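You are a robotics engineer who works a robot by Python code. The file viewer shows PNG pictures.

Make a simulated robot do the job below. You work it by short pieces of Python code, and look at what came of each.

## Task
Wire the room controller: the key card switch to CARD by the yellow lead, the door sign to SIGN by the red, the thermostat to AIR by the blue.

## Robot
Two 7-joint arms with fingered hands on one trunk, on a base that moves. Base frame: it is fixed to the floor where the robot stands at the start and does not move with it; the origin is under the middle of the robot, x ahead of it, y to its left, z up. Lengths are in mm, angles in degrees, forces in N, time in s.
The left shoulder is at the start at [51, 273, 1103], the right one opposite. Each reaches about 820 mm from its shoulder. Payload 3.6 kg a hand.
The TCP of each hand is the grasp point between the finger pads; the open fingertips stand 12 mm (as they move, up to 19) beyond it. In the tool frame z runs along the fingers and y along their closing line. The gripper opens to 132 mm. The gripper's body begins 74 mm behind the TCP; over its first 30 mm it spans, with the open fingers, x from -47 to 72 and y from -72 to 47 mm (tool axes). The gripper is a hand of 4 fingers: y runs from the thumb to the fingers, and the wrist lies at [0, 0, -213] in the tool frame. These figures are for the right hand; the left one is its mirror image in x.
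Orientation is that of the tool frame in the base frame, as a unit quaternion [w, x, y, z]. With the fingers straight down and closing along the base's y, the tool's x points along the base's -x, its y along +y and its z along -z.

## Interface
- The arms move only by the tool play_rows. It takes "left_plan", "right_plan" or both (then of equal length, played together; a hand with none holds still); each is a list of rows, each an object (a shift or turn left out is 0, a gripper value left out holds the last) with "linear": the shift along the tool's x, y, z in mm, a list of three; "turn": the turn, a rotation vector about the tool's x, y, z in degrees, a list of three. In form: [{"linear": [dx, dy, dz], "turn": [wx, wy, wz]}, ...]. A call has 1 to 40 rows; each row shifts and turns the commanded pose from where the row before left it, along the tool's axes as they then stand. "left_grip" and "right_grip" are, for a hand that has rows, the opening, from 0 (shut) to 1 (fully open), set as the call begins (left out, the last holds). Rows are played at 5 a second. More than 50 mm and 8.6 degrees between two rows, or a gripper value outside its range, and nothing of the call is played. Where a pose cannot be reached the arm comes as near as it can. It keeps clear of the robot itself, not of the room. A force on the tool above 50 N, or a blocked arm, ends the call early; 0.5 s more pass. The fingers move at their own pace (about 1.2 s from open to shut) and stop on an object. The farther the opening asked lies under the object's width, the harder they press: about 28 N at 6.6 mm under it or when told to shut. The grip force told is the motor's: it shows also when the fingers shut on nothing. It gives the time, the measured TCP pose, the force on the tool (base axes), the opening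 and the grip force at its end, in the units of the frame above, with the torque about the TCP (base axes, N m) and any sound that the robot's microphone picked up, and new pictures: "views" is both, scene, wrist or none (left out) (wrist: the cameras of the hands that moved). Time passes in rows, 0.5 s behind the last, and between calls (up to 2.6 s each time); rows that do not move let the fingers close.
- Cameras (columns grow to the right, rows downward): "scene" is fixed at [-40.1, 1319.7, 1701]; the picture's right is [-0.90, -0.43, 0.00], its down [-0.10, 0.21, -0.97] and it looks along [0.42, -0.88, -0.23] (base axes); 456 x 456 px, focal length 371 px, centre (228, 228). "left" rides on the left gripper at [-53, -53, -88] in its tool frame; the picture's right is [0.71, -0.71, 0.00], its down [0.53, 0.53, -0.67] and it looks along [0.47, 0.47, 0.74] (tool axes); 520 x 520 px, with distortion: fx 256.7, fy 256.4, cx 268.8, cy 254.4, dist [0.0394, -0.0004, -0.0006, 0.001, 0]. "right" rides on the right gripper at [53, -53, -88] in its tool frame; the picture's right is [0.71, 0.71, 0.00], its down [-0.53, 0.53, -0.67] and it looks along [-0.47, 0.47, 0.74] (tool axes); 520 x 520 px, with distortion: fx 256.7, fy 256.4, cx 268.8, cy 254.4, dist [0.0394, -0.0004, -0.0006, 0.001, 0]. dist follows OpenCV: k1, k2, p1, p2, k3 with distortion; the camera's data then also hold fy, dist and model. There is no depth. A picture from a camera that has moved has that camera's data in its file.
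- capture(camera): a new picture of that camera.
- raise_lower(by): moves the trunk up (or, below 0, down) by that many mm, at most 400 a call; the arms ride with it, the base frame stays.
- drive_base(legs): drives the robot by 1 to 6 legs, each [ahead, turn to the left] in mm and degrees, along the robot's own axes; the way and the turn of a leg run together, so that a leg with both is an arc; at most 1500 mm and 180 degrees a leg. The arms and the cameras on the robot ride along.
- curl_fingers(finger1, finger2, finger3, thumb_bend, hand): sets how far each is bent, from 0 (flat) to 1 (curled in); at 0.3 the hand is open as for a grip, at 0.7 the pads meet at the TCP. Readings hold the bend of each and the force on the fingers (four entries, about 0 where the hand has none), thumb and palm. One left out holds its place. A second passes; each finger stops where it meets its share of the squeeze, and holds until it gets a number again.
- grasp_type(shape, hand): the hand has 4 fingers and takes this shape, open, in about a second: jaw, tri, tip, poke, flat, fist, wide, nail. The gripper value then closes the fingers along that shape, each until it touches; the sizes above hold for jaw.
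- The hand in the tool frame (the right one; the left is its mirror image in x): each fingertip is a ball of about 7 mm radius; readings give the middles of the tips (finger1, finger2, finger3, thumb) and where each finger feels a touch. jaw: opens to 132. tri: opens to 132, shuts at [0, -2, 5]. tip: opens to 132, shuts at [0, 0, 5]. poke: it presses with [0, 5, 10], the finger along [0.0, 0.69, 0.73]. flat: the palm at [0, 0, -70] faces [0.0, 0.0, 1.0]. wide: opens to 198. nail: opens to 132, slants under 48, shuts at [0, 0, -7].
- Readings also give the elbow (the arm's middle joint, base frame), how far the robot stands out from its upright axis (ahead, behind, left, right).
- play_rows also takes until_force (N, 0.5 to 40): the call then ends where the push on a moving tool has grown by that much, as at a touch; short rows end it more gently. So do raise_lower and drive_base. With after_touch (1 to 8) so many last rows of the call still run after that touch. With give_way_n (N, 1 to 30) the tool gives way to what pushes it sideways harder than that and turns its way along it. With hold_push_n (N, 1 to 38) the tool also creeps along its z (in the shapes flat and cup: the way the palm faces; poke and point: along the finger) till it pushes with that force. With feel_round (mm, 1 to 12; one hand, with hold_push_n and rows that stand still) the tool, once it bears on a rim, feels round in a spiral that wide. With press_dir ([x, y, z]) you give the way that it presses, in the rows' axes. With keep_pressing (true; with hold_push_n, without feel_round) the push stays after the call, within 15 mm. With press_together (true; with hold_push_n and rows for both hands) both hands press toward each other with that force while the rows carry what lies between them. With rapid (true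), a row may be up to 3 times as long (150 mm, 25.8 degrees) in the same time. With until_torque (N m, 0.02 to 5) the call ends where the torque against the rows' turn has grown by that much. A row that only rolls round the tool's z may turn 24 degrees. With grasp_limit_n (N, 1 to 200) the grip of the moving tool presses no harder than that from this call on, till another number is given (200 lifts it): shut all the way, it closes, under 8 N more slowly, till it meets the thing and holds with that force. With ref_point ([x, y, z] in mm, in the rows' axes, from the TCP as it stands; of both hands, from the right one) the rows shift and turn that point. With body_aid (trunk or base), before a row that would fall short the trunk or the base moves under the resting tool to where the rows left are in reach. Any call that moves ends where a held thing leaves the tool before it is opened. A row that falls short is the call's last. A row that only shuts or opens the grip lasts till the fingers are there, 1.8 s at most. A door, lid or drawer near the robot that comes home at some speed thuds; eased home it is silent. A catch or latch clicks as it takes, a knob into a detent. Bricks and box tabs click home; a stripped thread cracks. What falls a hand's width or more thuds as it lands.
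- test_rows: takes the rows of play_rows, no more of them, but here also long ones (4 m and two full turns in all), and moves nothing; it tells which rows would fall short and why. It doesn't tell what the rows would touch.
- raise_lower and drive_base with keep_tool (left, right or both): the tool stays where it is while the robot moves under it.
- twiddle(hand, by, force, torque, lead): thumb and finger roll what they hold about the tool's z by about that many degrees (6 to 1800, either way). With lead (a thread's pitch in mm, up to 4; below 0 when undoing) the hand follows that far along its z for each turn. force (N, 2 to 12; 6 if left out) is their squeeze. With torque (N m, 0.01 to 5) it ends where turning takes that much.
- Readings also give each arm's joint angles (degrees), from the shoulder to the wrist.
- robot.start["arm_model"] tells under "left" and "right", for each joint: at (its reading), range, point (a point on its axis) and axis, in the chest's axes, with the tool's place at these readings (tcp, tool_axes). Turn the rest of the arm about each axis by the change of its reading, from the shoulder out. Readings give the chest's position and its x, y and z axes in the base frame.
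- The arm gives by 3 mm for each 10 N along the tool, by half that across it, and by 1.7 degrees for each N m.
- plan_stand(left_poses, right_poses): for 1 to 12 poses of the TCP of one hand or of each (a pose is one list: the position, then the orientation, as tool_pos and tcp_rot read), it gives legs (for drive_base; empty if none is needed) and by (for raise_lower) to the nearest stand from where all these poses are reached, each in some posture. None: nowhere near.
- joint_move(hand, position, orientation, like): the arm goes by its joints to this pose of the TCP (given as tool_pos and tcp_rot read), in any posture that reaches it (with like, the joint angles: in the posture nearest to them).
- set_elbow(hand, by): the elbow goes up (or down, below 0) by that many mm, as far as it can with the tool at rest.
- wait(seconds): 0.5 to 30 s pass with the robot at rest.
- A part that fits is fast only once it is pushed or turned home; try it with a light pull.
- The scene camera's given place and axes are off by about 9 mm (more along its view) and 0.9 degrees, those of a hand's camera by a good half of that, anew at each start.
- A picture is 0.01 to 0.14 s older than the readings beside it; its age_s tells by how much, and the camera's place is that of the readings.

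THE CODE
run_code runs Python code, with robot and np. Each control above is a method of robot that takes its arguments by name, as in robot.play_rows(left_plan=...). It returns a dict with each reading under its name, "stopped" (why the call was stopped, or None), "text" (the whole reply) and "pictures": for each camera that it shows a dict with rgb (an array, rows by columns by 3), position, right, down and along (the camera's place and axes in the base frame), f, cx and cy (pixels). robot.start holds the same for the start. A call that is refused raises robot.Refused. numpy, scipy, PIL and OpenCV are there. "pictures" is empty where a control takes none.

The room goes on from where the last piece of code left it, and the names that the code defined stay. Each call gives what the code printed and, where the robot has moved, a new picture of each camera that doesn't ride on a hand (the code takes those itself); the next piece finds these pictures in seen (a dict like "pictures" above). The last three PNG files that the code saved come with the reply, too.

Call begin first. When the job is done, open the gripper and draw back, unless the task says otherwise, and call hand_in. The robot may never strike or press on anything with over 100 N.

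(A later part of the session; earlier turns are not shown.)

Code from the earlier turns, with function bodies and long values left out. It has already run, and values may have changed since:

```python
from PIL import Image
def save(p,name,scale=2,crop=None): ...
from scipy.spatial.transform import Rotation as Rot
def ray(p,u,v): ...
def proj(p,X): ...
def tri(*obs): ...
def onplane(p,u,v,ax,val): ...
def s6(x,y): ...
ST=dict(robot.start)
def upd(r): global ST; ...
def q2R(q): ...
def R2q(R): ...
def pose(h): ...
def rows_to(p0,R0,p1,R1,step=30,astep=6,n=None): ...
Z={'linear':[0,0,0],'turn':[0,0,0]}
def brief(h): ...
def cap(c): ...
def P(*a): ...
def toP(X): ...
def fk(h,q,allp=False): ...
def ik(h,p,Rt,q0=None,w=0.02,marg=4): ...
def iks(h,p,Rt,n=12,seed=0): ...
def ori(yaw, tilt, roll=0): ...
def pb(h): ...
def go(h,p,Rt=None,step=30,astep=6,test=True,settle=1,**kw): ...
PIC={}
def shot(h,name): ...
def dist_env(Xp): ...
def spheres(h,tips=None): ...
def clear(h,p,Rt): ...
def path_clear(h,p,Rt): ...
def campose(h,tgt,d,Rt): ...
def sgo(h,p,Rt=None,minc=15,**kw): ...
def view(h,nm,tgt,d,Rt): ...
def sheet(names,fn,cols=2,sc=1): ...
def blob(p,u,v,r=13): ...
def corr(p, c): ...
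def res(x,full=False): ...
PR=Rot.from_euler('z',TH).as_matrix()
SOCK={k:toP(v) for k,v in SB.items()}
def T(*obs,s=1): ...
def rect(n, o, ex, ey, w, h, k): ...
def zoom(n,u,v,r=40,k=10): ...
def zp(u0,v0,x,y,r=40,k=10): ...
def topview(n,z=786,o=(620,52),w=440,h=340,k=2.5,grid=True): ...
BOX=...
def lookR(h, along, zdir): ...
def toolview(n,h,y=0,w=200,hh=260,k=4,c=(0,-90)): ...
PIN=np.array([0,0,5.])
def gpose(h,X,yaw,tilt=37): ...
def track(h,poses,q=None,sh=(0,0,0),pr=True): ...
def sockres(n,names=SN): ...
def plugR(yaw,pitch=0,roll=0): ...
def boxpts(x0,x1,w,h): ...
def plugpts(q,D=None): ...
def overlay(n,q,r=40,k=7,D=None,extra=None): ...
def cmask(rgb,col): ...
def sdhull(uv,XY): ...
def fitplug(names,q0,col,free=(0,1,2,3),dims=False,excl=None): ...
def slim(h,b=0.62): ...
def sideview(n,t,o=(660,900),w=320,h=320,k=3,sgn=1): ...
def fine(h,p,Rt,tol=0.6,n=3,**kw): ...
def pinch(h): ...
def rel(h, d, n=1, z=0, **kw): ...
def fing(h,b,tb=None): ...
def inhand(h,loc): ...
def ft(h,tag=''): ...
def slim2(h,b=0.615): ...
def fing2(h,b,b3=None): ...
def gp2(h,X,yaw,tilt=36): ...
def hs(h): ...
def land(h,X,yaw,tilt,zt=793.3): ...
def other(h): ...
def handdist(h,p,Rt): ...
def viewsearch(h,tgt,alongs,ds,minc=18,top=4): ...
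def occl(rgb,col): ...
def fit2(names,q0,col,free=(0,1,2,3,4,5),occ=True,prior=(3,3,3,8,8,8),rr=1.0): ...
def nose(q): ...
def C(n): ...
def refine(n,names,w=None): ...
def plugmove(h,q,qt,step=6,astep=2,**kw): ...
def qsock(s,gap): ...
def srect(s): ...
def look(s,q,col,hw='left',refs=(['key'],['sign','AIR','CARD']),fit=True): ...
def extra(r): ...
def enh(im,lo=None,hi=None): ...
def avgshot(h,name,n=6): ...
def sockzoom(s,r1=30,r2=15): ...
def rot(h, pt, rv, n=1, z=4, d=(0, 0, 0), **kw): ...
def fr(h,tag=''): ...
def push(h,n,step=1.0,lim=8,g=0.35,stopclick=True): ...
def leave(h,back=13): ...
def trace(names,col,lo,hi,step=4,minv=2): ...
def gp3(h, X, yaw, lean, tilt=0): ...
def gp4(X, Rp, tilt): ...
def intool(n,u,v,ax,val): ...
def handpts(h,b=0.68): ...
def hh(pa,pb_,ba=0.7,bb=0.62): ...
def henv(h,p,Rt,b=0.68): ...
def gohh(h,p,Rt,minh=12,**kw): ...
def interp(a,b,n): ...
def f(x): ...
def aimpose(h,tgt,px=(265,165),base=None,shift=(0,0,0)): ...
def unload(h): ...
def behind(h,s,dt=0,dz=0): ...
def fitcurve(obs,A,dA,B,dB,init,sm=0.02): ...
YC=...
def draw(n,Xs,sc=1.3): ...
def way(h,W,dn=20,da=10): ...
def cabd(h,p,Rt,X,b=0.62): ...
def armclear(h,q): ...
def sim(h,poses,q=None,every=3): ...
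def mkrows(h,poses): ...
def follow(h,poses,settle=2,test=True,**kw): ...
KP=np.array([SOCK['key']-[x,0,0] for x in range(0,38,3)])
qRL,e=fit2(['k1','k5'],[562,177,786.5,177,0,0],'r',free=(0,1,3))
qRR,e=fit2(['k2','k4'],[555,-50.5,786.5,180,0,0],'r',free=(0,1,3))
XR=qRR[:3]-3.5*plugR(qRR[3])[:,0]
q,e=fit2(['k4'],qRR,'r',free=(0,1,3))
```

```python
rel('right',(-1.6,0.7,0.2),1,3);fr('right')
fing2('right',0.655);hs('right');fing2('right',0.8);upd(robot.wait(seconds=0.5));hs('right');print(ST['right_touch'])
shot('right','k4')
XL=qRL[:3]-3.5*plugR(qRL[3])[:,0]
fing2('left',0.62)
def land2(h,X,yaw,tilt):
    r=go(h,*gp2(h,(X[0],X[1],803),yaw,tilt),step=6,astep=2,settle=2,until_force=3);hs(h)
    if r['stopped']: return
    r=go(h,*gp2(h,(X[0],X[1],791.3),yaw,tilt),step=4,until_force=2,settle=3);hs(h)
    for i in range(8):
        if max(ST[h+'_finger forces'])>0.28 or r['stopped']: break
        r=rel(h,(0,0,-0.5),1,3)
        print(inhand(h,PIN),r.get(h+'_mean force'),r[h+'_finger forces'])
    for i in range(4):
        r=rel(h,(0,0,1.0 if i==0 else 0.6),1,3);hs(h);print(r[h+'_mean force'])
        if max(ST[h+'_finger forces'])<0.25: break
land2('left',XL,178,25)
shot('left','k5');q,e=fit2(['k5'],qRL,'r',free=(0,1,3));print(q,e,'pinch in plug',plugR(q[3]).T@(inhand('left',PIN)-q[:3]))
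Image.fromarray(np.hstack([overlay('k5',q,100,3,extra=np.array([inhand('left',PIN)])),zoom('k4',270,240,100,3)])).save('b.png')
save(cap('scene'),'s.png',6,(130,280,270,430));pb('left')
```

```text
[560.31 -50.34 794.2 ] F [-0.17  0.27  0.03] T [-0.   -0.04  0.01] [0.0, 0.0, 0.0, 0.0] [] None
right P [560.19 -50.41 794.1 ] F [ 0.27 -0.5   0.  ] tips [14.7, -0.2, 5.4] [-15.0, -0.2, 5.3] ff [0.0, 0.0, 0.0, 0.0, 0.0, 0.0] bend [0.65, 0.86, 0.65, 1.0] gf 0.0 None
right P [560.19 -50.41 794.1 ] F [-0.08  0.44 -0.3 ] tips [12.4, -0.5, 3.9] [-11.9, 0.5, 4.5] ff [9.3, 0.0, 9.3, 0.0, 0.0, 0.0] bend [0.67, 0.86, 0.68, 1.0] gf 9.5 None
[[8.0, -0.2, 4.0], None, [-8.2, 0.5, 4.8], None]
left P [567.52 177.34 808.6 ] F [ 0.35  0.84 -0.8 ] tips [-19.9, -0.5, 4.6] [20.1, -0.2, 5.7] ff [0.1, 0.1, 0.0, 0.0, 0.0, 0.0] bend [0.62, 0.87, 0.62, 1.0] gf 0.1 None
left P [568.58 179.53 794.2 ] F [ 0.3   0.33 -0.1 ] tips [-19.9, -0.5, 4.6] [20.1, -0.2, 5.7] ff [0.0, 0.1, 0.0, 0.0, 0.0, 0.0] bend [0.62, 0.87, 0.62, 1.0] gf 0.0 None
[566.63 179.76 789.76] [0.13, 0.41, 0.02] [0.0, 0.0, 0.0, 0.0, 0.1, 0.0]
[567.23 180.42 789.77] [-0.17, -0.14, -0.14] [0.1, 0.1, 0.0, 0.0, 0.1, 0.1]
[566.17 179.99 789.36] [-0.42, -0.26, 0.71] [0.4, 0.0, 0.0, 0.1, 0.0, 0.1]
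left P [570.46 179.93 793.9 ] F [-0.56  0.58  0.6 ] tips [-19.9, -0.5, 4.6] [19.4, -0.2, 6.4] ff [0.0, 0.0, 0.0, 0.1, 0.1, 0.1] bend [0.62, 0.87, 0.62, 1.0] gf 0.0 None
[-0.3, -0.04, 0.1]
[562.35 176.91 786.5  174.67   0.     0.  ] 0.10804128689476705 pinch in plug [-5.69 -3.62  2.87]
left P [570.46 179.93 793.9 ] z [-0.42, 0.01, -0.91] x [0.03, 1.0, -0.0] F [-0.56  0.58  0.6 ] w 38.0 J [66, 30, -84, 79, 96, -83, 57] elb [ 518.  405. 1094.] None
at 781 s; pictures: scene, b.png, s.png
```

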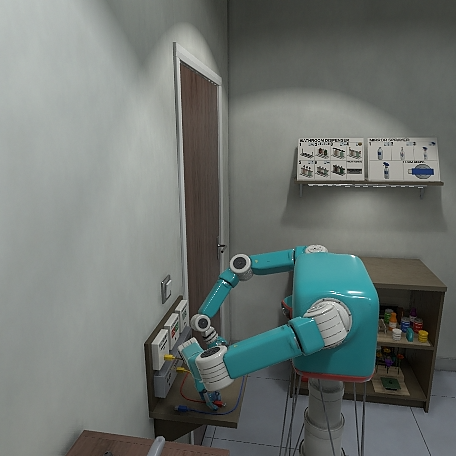

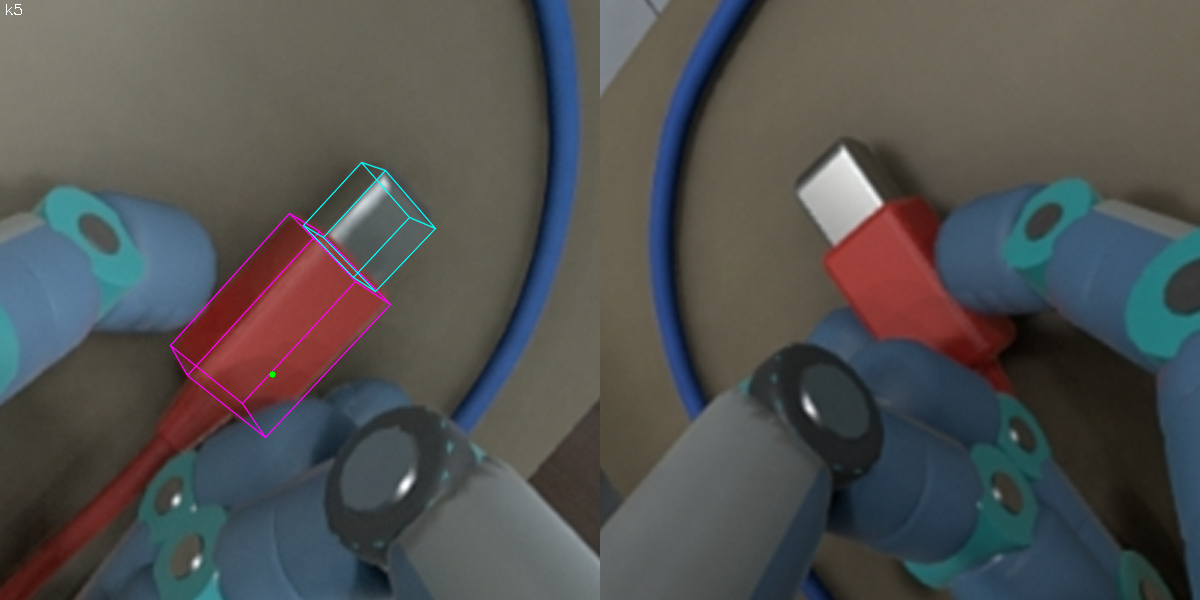

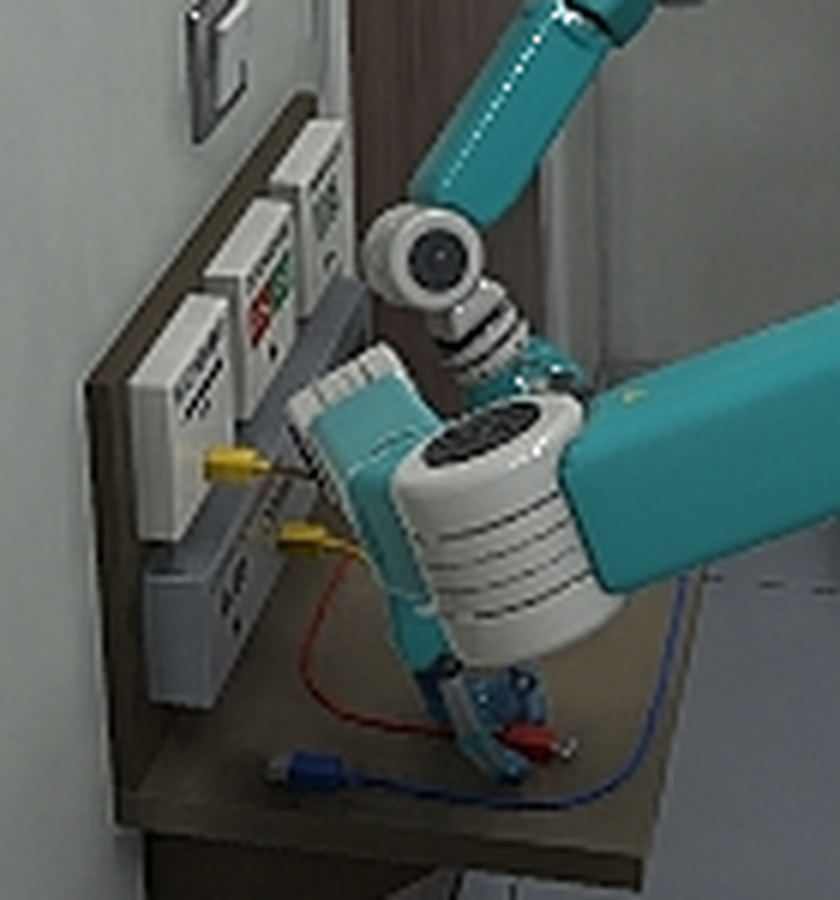

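```python
rel('left',(-1.0,-2.6,0.4),2,3);fr('left')
fing2('left',0.655);hs('left');fing2('left',0.8);upd(robot.wait(seconds=0.5));hs('left');print(ST['left_touch'])
avgshot('left','k5',3);avgshot('right','k4',3)
qRL,e=fit2(['k5'],qRL,'r',free=(0,1,3));print(qRL,e,'pinch in plug',plugR(qRL[3]).T@(inhand('left',PIN)-qRL[:3]))
qRR,e=fit2(['k4'],qRR,'r',free=(0,1,3));print(qRR,e,'pinch in plug',plugR(qRR[3]).T@(inhand('right',PIN)-qRR[:3]))
Image.fromarray(np.hstack([overlay('k5',qRL,100,3),overlay('k4',qRR,100,3)])).save('b.png')
def toHand(h,q):
    p,Rt=pose(h);return Rt.T@(P(q[:3])-p),Rt.T@PR@plugR(*q[3:6])
def fromHand(h,g,ps=None):
    p,Rt=pose(h) if ps is None else ps
    Rp=PR.T@Rt@g[1];e=Rot.from_matrix(Rp).as_euler('ZYX',degrees=True);return np.r_[toP(p+Rt@g[0]),e[0],-e[1],e[2]]
def handFor(g,q):
    Rt=PR@plugR(*q[3:6])@g[1].T;return P(q[:3])-Rt@g[0],Rt
GL=toHand('left',qRL);GR=toHand('right',qRR);print(GL,GR)
```

```text
[569.66 176.1  795.5 ] F [-0.19 -0.24  0.4 ] T [ 0.   -0.03  0.  ] [0.0, 0.1, 0.0, 0.0] [] None
left P [569.54 176.03 795.1 ] F [-0.25 -0.14  0.7 ] tips [-15.4, -0.3, 5.8] [14.9, 0.5, 4.5] ff [0.0, 0.0, 0.2, 0.0, 0.1, 0.0] bend [0.65, 0.87, 0.65, 1.0] gf 0.1 None
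left P [569.51 175.93 795.1 ] F [-0.11  0.34  0.6 ] tips [-12.2, -0.5, 4.5] [12.2, -0.2, 3.2] ff [9.3, 0.1, 9.3, 0.0, 0.0, 0.0] bend [0.68, 0.87, 0.67, 1.0] gf 9.6 None
[[-8.1, 0.8, 4.4], None, [7.6, -0.2, 3.9], None]
[562.16 177.5  786.5  176.12   0.     0.  ] 0.138935028611483 pinch in plug [-5.33  1.14  4.07]
[554.65 -50.93 786.5  178.36   0.     0.  ] 0.17736083790877508 pinch in plug [-2.64 -0.69  3.51]
(array([ 1.33, -3.08, 10.91]), array([[ 0.03, -1.  , -0.  ],
       [-0.91, -0.03, -0.42],
       [ 0.42,  0.02, -0.91]])) (array([-0.7 , -0.14,  9.39]), array([[-0.  , -1.  ,  0.  ],
       [-0.82,  0.  , -0.57],
       [ 0.57, -0.  , -0.82]]))
at 785 s; pictures: scene, b.png
```

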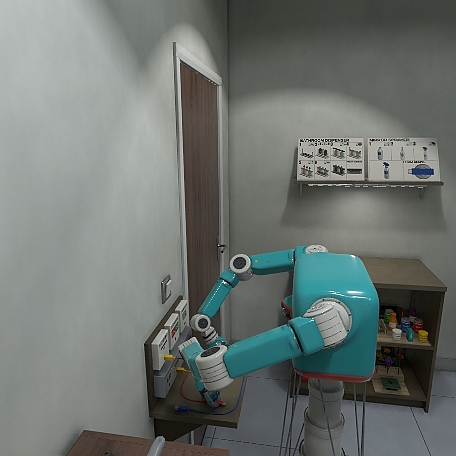

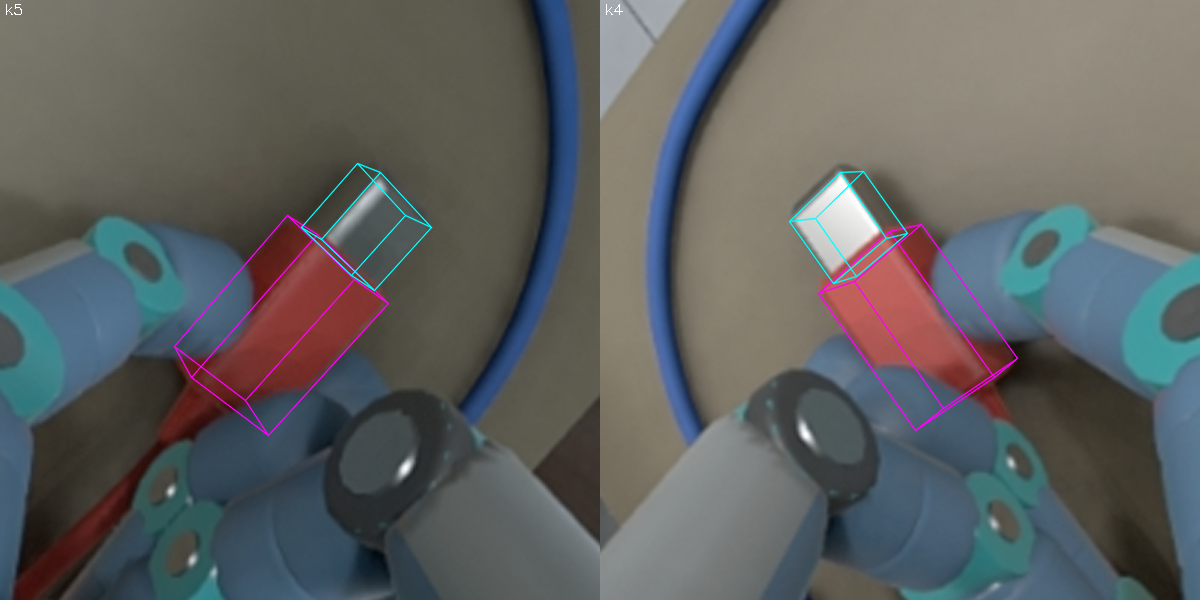

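```python
def way2(WA,WB,ns):
    WA=np.array(WA,float);WB=np.array(WB,float);A=[];B=[]
    for i,n in enumerate(ns):
        for s in np.linspace(0,1,n+1)[1:]:
            a=WA[i]+(WA[i+1]-WA[i])*s;b=WB[i]+(WB[i+1]-WB[i])*s
            A.append(gp2('left',a[:3],a[3],a[4]));B.append(gp2('right',b[:3],b[3],b[4]))
    return A,B
WA=[(*inhand('left',PIN),178,25),(553,182,803,174,20),(538,225,820,140,18),(525,265,850,100,18),(515,270,900,85,18),(530,240,930,45,18),(560,170,975,0,20)]
WB=[(*inhand('right',PIN),-181.6,35),(548,-56,803,-176,32),(538,-110,820,-140,28),(525,-155,850,-100,28),(515,-160,900,-85,28),(540,-145,920,-45,28),(590,-130,930,0,30)]
NS=[4,9,9,5,9,10]
A,B=way2(WA,WB,NS)
QA=sim('left',A,every=4);QB=sim('right',B,every=4)
print(min(hh(b,a,0.68,0.68) for a,b in zip(A,B)))
def tail(h,g,ps):
    q=fromHand(h,g,ps);return q[:3]-plugR(*q[3:])[:,0]*23
print([round(np.linalg.norm(tail('left',GL,a)-tail('right',GR,b))) for a,b in zip(A,B)][::3])
```

```text
[566. 177. 798.] [ 67  31 -84  81  95 -82  58] e0 elb [ 517.  408. 1096.] env 5 arm 49 yel -5
[553. 186. 810.] [ 68  34 -85  90  91 -81  59] e0 elb [ 517.  424. 1109.] env 16 arm 76 yel 9
[546. 205. 817.] [ 69  36 -87  95  88 -83  48] e0 elb [ 518.  432. 1120.] env 24 arm 91 yel 27
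[539. 224. 825.] [ 71  39 -89 101  85 -84  38] e0 elb [ 517.  442. 1132.] env 32 arm 110 yel 42
[533. 241. 838.] [ 73  41 -91 108  82 -86  26] e0 elb [ 518.  450. 1148.] env 45 arm 132 yel 56
[527. 259. 851.] [ 76  44 -94 115  78 -86  14] e0 elb [ 516.  461. 1165.] env 59 arm 158 yel 79
[519. 266. 885.] [ 80  48 -94 123  77 -88   5] e0 elb [ 514.  471. 1191.] env 93 arm 186 yel 105
[518. 262. 911.] [ 83  49 -93 128  77 -89  -5] e0 elb [ 515.  470. 1212.] env 119 arm 210 yel 113
[524. 249. 925.] [ 86  48 -94 131  74 -88 -19] e0 elb [ 518.  463. 1226.] env 132 arm 209 yel 97
[532. 232. 939.] [ 89  48 -94 133  71 -86 -33] e0 elb [ 519.  458. 1240.] env 146 arm 208 yel 86
[543. 204. 957.] [ 93  47 -93 133  70 -83 -49] e0 elb [ 521.  447. 1256.] env 164 arm 206 yel 72
[555. 177. 975.] [ 95  47 -92 132  70 -78 -66] e0 elb [ 521.  442. 1270.] env 167 arm 206 yel 65
[558. 170. 980.] [ 96  47 -92 132  70 -77 -71] e0 elb [ 520.  442. 1273.] env 161 arm 207 yel 65
[558. -52. 797.] [  85   19 -116   65  136  -71   42] e0 elb [ 534. -222. 1158.] env 5 arm 22 yel 107
[549. -62. 809.] [  88   20 -117   73  132  -69   40] e0 elb [ 537. -226. 1181.] env 16 arm 40 yel 124
[545. -85. 817.] [  92   21 -119   79  125  -69   32] e0 elb [ 538. -226. 1199.] env 24 arm 59 yel 135
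[ 540. -108.  824.] [  95   23 -121   87  118  -67   25] e0 elb [ 538. -230. 1220.] env 32 arm 84 yel 141
[ 533. -128.  838.] [  99   24 -123   96  110  -67   18] e0 elb [ 537. -229. 1242.] env 45 arm 113 yel 150
[ 527. -148.  851.] [ 103   25 -125  106  101  -65   12] e0 elb [ 533. -230. 1266.] env 58 arm 148 yel 170
[ 519. -156.  884.] [ 109   28 -125  116   96  -65    8] e0 elb [ 525. -232. 1302.] env 93 arm 182 yel 202
[ 520. -154.  909.] [ 113   29 -125  123   90  -65    2] e0 elb [ 517. -230. 1328.] env 116 arm 210 yel 227
[ 530. -148.  918.] [ 116   29 -126  127   80  -63   -7] e0 elb [ 511. -227. 1342.] env 125 arm 216 yel 234
[ 543. -142.  925.] [ 118   30 -128  131   70  -60  -16] e0 elb [ 505. -231. 1355.] env 133 arm 222 yel 227
[ 563. -137.  929.] [ 120   33 -132  133   57  -56  -26] e0 elb [ 500. -243. 1363.] env 137 arm 227 yel 219
[ 583. -131.  933.] [ 121   36 -136  134   44  -49  -37] e0 elb [ 493. -263. 1371.] env 141 arm 234 yel 216
[ 587. -130.  934.] [ 121   38 -137  133   41  -46  -40] e0 elb [ 492. -269. 1372.] env 142 arm 232 yel 216
78.82291635459164
[230, 236, 260, 285, 311, 333, 357, 382, 387, 387, 374, 363, 351, 334, 318, 303]
at 785 s; pictures: none, as the robot has not moved
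```

```python
def follow2(A,B,settle=2,**kw):
    ra=[];rb=[];pa=pose('left');pb2=pose('right')
    for a,b in zip(A,B):
        ra+=rows_to(*pa,*a,n=1);rb+=rows_to(*pb2,*b,n=1);pa,pb2=a,b
    ra+=[Z]*settle;rb+=[Z]*settle
    t=robot.test_rows(left_plan=ra,right_plan=rb)
    if not t['text'].startswith('every row is in reach'): print('TEST',t['text']);raise RuntimeError('reach')
    r=upd(robot.play_rows(left_plan=ra,right_plan=rb,**kw))
    if r['stopped']: print('STOP',r['stopped'])
    return r
def both():
    shot('left','k1');shot('right','k2');sheet(['k1','k2'],'a.png',2,1.3)
    avgshot('scene','ks',3);save(PIC['ks'],'s.png',6,(130,280,270,430));hs('left');hs('right')
follow2(A[:13],B[:13],until_force=4);both()
```

```text
left P [538.01 224.62 824.9 ] F [-0.3  -0.33 -0.1 ] tips [-12.2, -0.5, 4.5] [12.2, -0.2, 3.2] ff [9.3, 0.0, 9.3, 0.0, 0.0, 0.0] bend [0.68, 0.87, 0.67, 1.0] gf 8.5 None
right P [ 539.59 -109.3   822.2 ] F [-0.31 -1.06  0.1 ] tips [12.4, -0.5, 3.9] [-11.9, 0.5, 4.5] ff [9.4, 0.0, 9.5, 0.1, 0.0, 0.0] bend [0.67, 0.86, 0.68, 1.0] gf 9.6 None
at 788 s; pictures: scene, a.png, s.png
```

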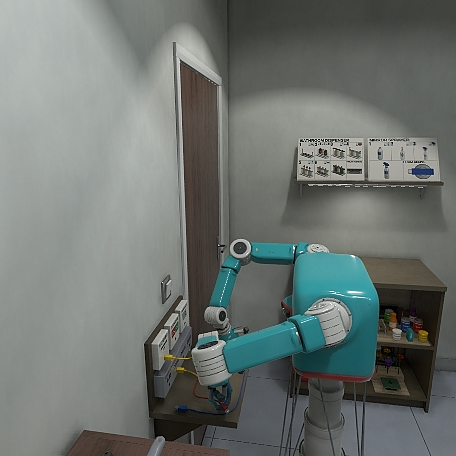

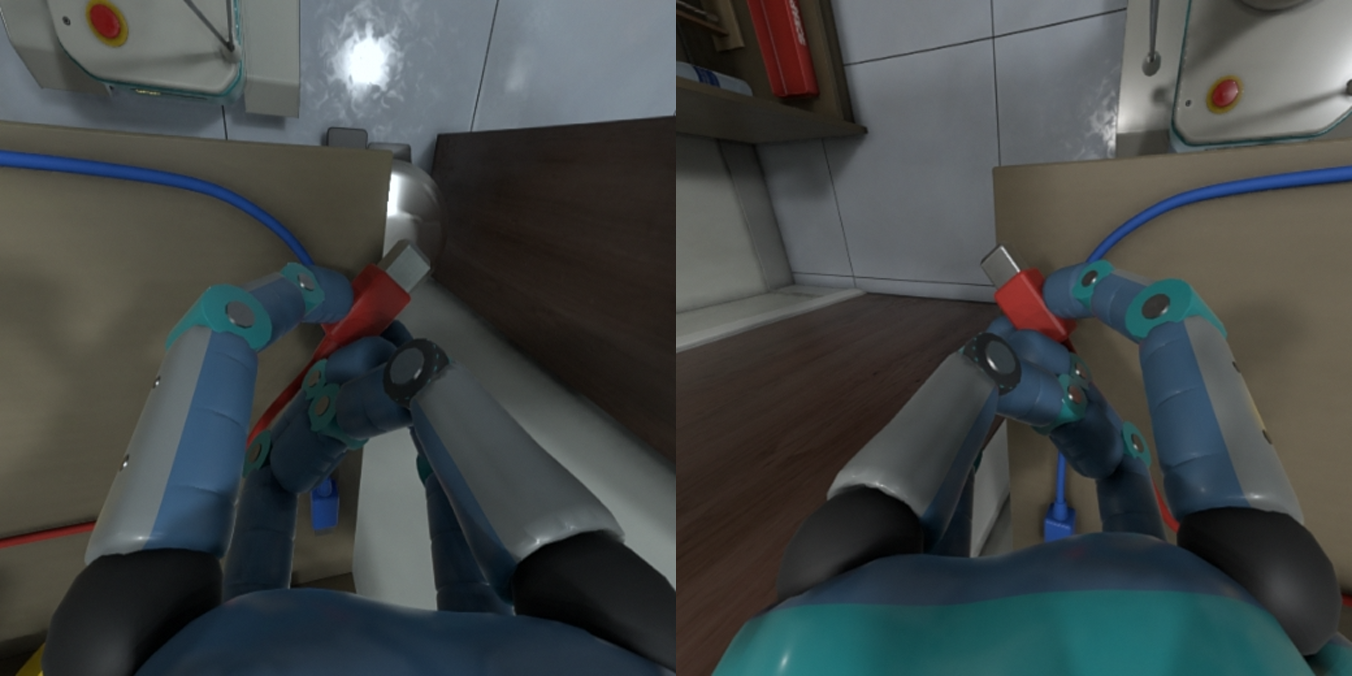

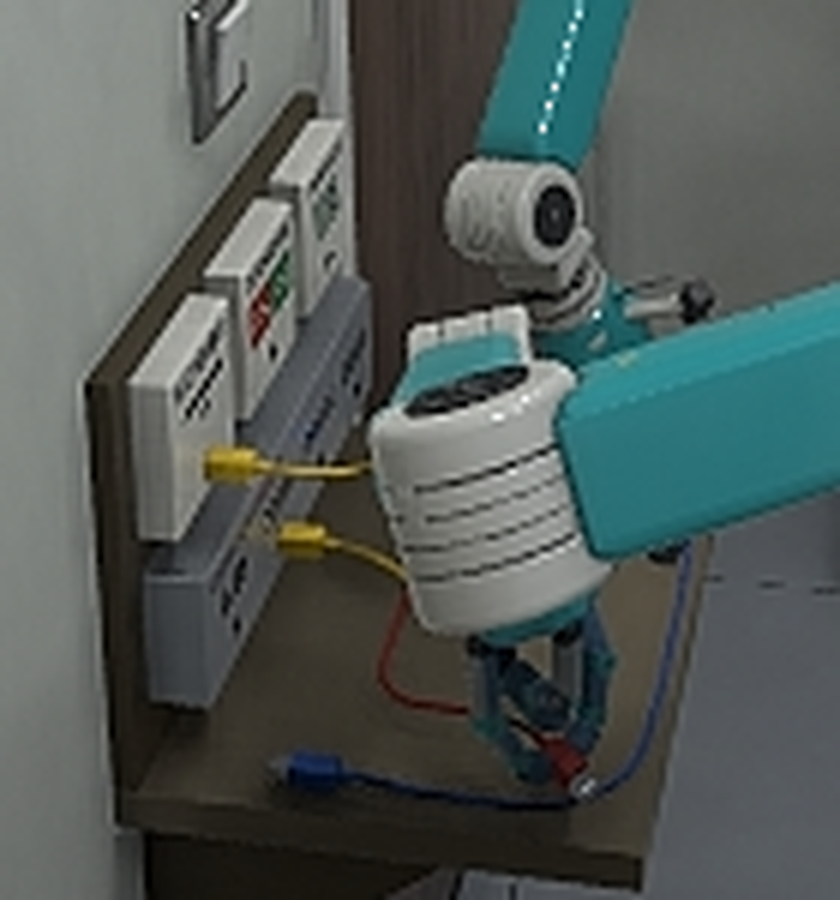

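```python
follow2(A[13:22],B[13:22],until_force=3);both()
```

```text
left P [526.06 264.62 852.3 ] F [-0.14 -0.48 -0.9 ] tips [-12.2, -0.5, 4.5] [12.2, -0.2, 3.2] ff [9.4, 0.0, 9.3, 0.0, 0.0, 0.0] bend [0.68, 0.87, 0.67, 1.0] gf 9.3 None
right P [ 526.18 -152.37  856.8 ] F [ 0.3 -0.4 -0.8] tips [12.4, -0.5, 3.9] [-11.9, 0.5, 4.5] ff [9.5, 0.0, 9.4, 0.0, 0.0, 0.0] bend [0.67, 0.86, 0.68, 1.0] gf 9.6 None
at 791 s; pictures: scene, a.png, s.png
```

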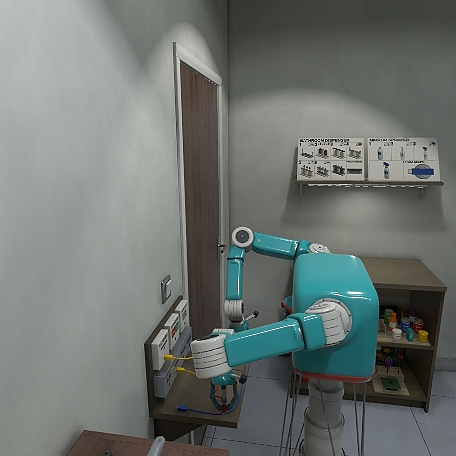

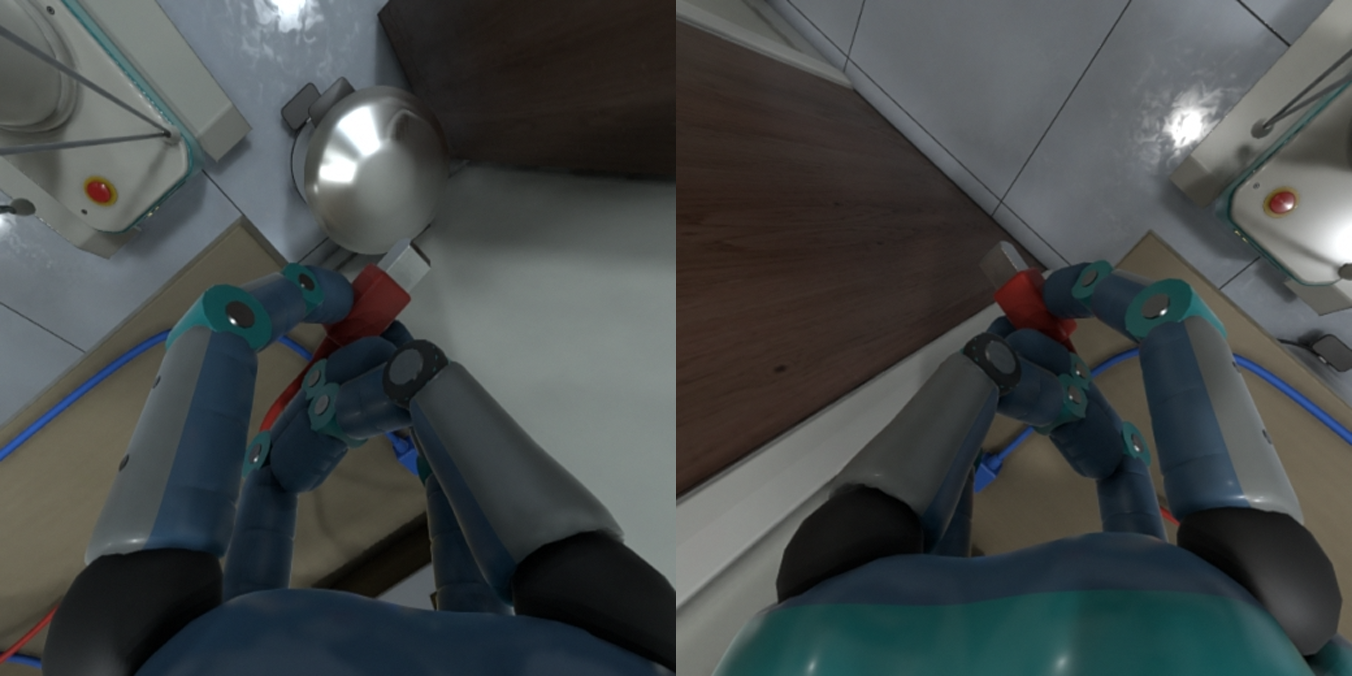

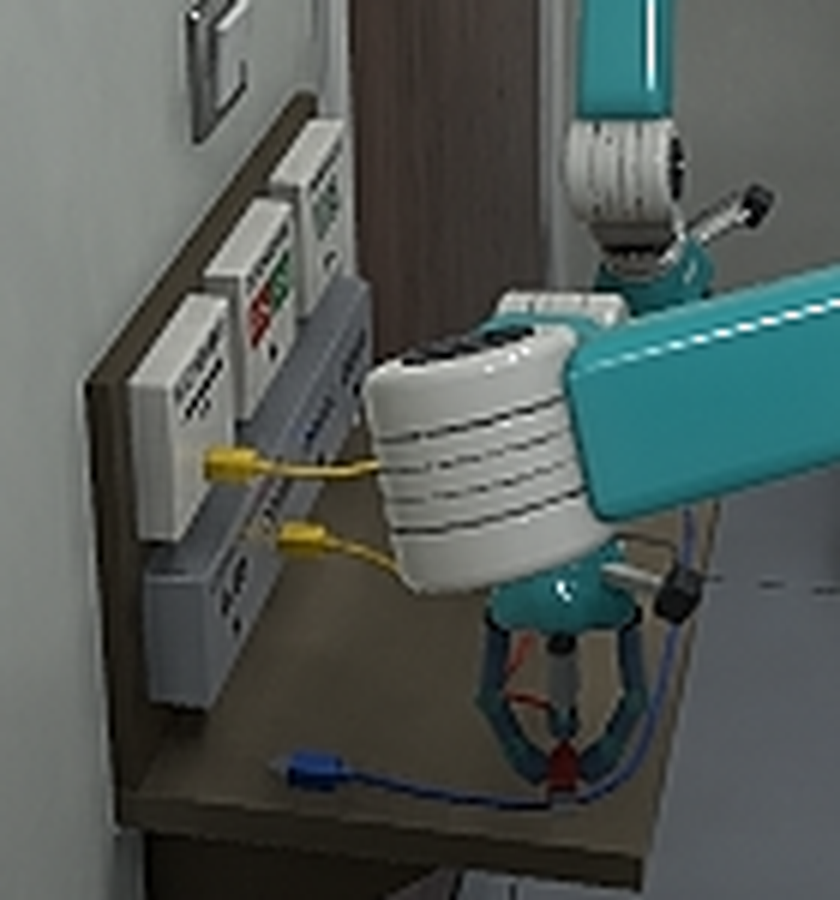

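```python
r=follow2(A[22:32],B[22:32],until_force=3);both()
```

```text
left P [520.94 253.4  922.8 ] F [ 0.07 -0.12 -1.6 ] tips [-12.2, -0.5, 4.5] [12.2, -0.2, 3.2] ff [9.3, 0.0, 9.3, 0.1, 0.0, 0.0] bend [0.68, 0.87, 0.67, 1.0] gf 9.2 None
right P [ 529.06 -149.98  915.6 ] F [ 0.89  0.57 -0.5 ] tips [12.4, -0.5, 3.9] [-11.9, 0.5, 4.5] ff [9.5, 0.0, 9.3, 0.0, 0.0, 0.0] bend [0.67, 0.86, 0.68, 1.0] gf 9.3 None
at 795 s; pictures: scene, a.png, s.png
```

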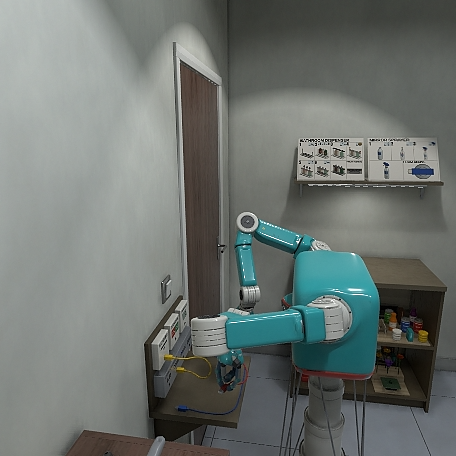

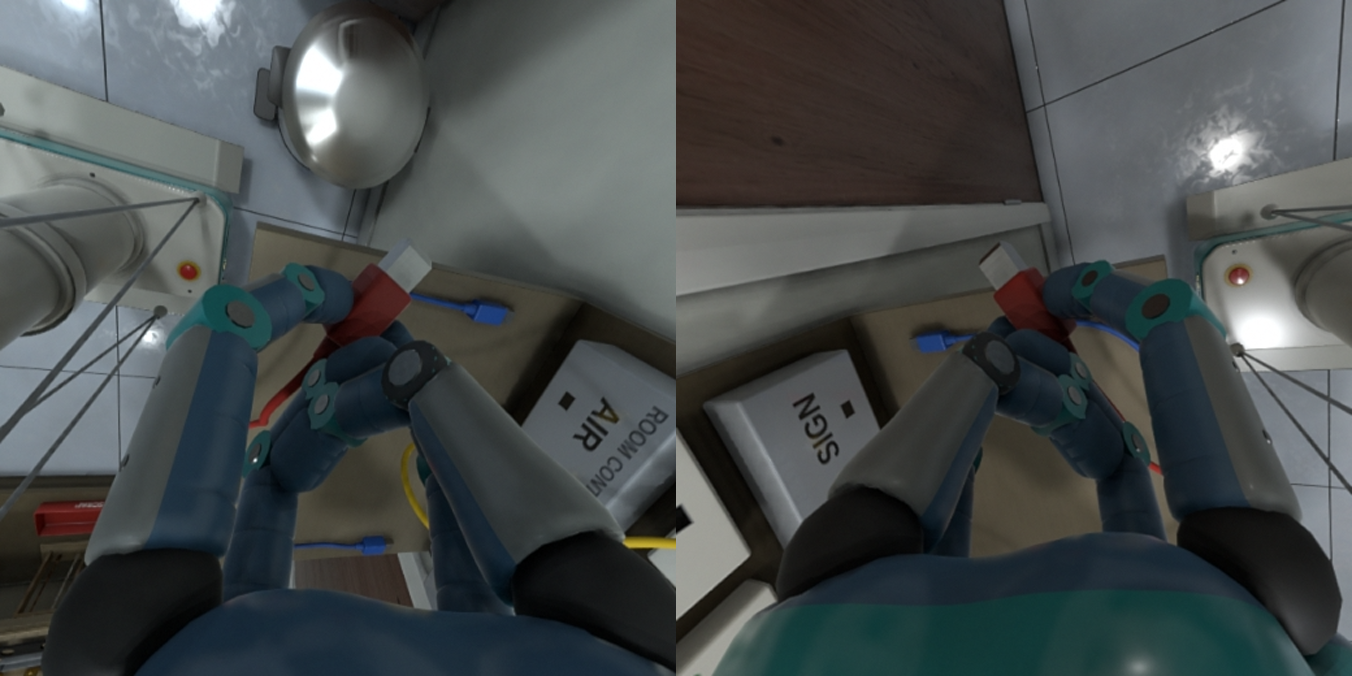

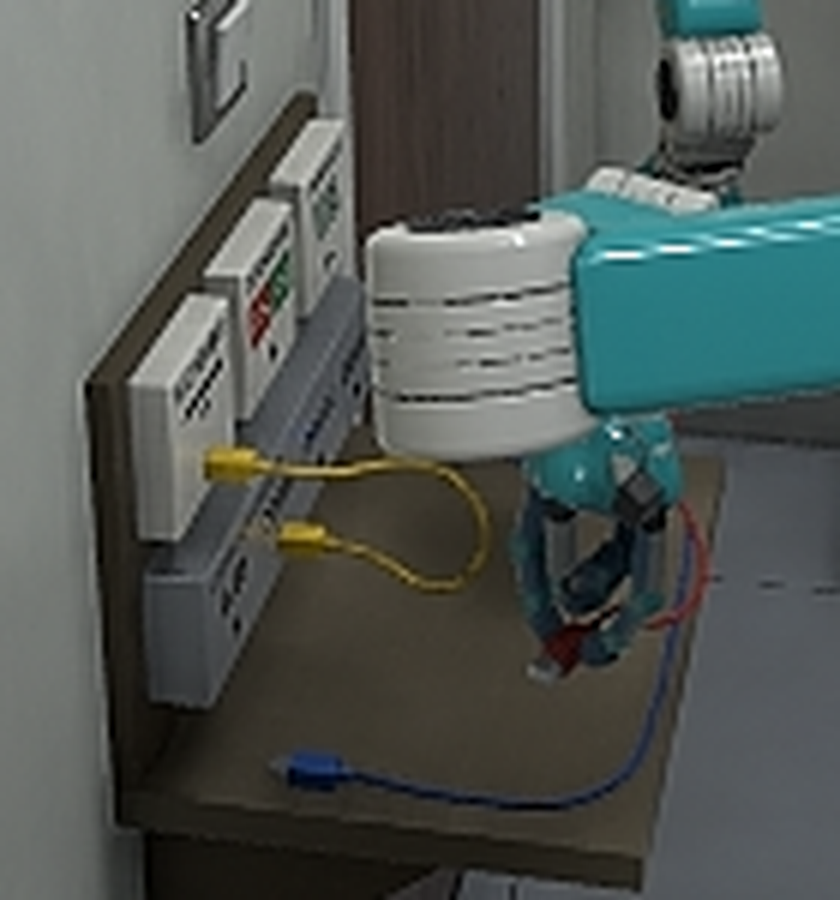

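```python
r=follow2(A[32:],B[32:],until_force=3);pb('left');pb('right')
insL=gp2('left',SOCK['sign']-[21,0,0],0,25)
for X in [(640,-90,880),(630,-100,860),(650,-80,870)]:
  for px in [(100,200),(150,150)]:
    Bp=aimpose('right',SOCK['sign']-[20,0,0],px,base=gp2('right',X,0,35))
    qq,e=ik('right',*Bp);print(X,px,toP(Bp[0]),'plug',np.round(fromHand('right',GR,Bp)),'cam',np.round(toP(Bp[0]+Bp[1]@[53,-53,-88])),'env %.0f hh %.0f'%(henv('right',*Bp),hh(Bp,insL)),np.round(qq),round(e,1))
both()
```

```text
left P [558.56 167.96 979.2 ] z [0.34, 0.0, -0.94] x [-0.0, -1.0, -0.0] F [-0.18 -0.26  0.  ] w 34.4 J [94, 46, -92, 131, 68, -77, -70] elb [ 524.  437. 1278.] None
right P [ 585.29 -129.82  931.6 ] z [0.49, -0.0, -0.87] x [-0.0, -1.0, 0.0] F [-0.11 -0.38 -1.1 ] w 34.7 J [114, 41, -131, 133, 42, -53, -46] elb [ 498. -297. 1352.] None
(640, -90, 880) (100, 200) [644.37 -54.64 913.44] plug [651. -51. 908.   5.  11.  21.] cam [ 630. -143.  987.] env 81 hh 92 [  93.   44. -121.  124.    3.  -54.  -33.] 0.0
(640, -90, 880) (150, 150) [635.57 -42.79 929.22] plug [642. -37. 925.  12.  17.  30.] cam [ 630. -143.  987.] env 90 hh 88 [  85.   51. -116.  125.  -15.  -47.  -31.] 0.0
(630, -100, 860) (100, 200) [639.65 -59.6  901.35] plug [646. -55. 896.   3.  15.  26.] cam [ 620. -153.  967.] env 85 hh 104 [  88.   44. -122.  124.   -7.  -58.  -28.] 0.0
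(630, -100, 860) (150, 150) [630.52 -49.04 917.13] plug [637. -43. 914.   9.  21.  34.] cam [ 620. -153.  967.] env 93 hh 100 [  82.   50. -120.  124.  -28.  -52.  -23.] 0.0
(650, -80, 870) (100, 200) [653.51 -41.84 906.79] plug [660. -38. 901.   6.  12.  23.] cam [ 640. -133.  977.] env 71 hh 81 [  91.   42. -120.  120.    1.  -52.  -32.] 0.0
(650, -80, 870) (150, 150) [644.32 -30.76 922.82] plug [650. -25. 919.  12.  18.  32.] cam [ 640. -133.  977.] env 80 hh 76 [  83.   49. -115.  121.  -19.  -45.  -29.] 0.0
left P [558.56 167.96 979.2 ] F [-0.18 -0.26  0.  ] tips [-12.2, -0.5, 4.5] [12.2, -0.2, 3.2] ff [9.3, 0.1, 9.3, 0.1, 0.1, 0.0] bend [0.68, 0.87, 0.67, 1.0] gf 9.0 None
right P [ 585.29 -129.82  931.6 ] F [-0.11 -0.38 -1.1 ] tips [12.4, -0.5, 3.9] [-11.9, 0.5, 4.5] ff [9.5, 0.0, 9.5, 0.1, 0.0, 0.0] bend [0.68, 0.86, 0.68, 1.0] gf 9.1 None
at 800 s; pictures: scene, a.png, s.png
```

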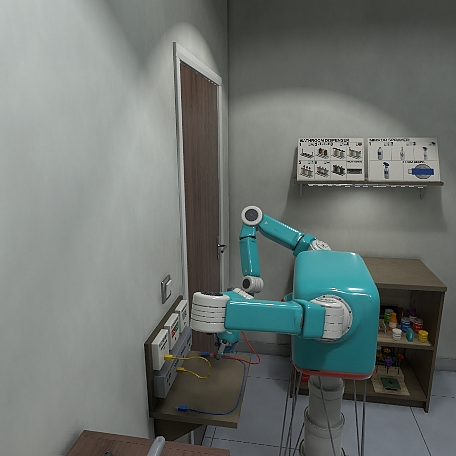

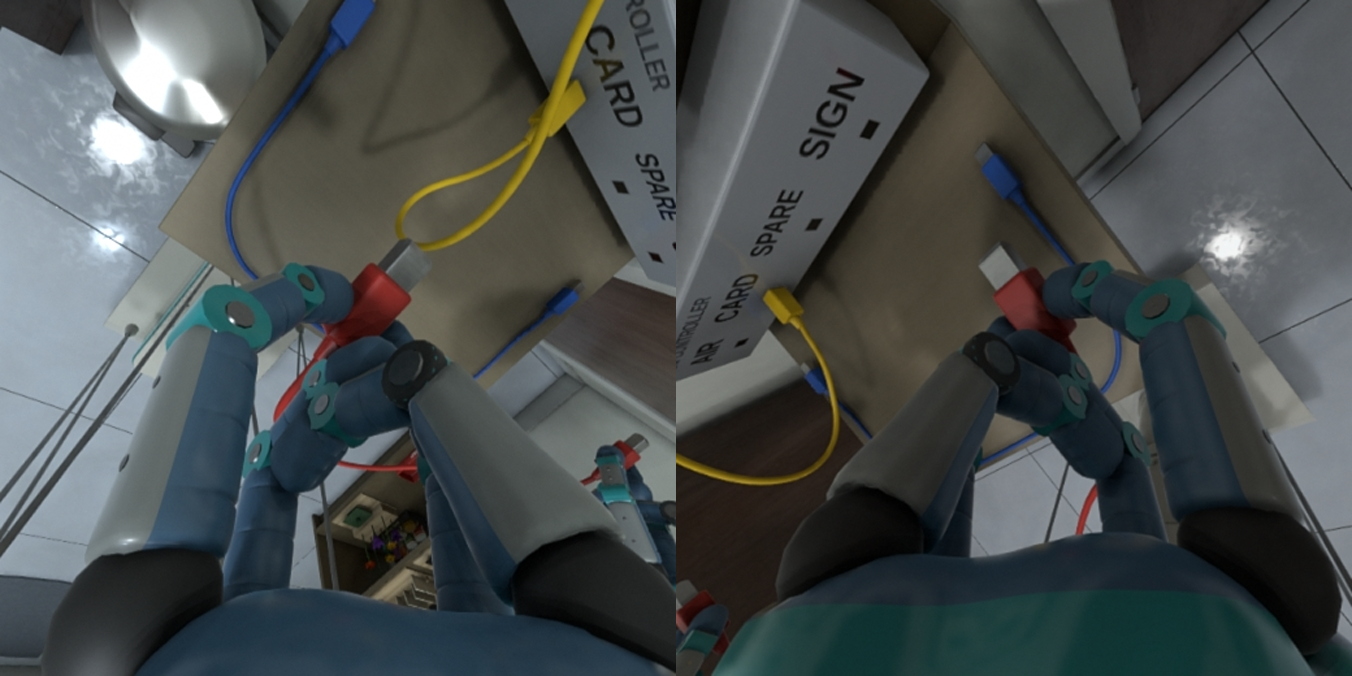

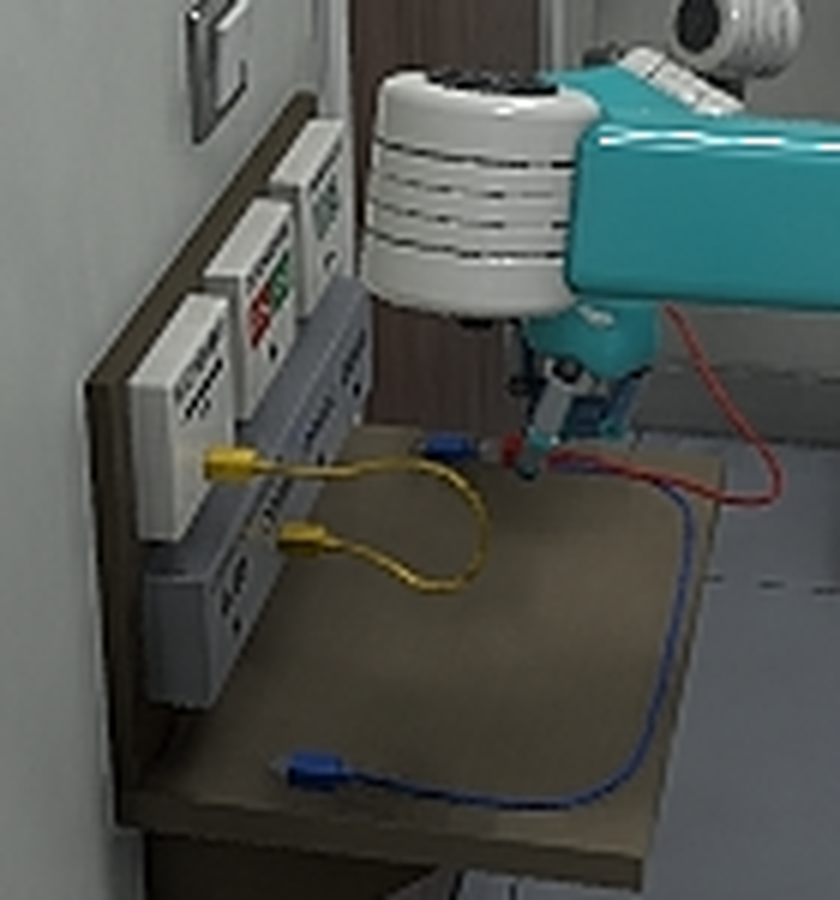

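```python
Bp=aimpose('right',SOCK['sign']-[20,0,0],(110,200),base=gp2('right',(662,-85,862),0,35))
A1=gp2('left',(590,70,978),0,24);A2=handFor(GL,qsock('sign',14))
A=interp(pose('left'),A1,8)+interp(A1,A2,10);B=interp(pose('right'),Bp,18)
print(min(hh(b,a,0.68,0.68) for a,b in zip(A,B)),min(henv('left',*a) for a in A),min(henv('right',*a) for a in B),min(cabd('left',*a,YC[::3]) for a in A))
r=follow2(A,B,until_force=3);pb('left');pb('right')
q=look('sign',qsock('sign',14),'r','left',refs=(['sign'],['sign','SPARE']));sheet(['g1','g2'],'a.png',2,1.3)
save(cap('scene'),'s.png',6,(130,280,270,430))
```

```text
67.30571672202267 30.69346484056618 63.706086069803405 49.16124510106628
left P [706.37  54.99 960.6 ] z [0.43, 0.01, -0.9] x [0.04, -1.0, 0.01] F [-0.1   0.03  0.3 ] w 34.4 J [96, 23, -92, 87, 71, -71, -88] elb [ 549.  320. 1240.] None
right P [660.39 -41.95 906.2 ] z [0.67, 0.48, -0.57] x [0.23, -0.86, -0.44] F [0.06 0.19 0.  ] w 34.8 J [88, 47, -116, 120, -6, -46, -33] elb [ 506. -360. 1226.] None
g1 dv [ 0.84  1.27  0.07 -0.11  0.08  0.06] res [0. 0.] area [np.float64(1.08)]
g2 dv [-0.29 -0.11  1.19 -0.07 -0.05  0.12] res [ 0.  -0.1 -0.1  0.1] area [np.float64(0.99), np.float64(0.84)]
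plug [711.43  54.19 954.82   1.24   3.58   0.  ] 0.15 nose-sock [-15.66   2.55   4.92]
at 810 s; pictures: scene, b.png, a.png, s.png
```

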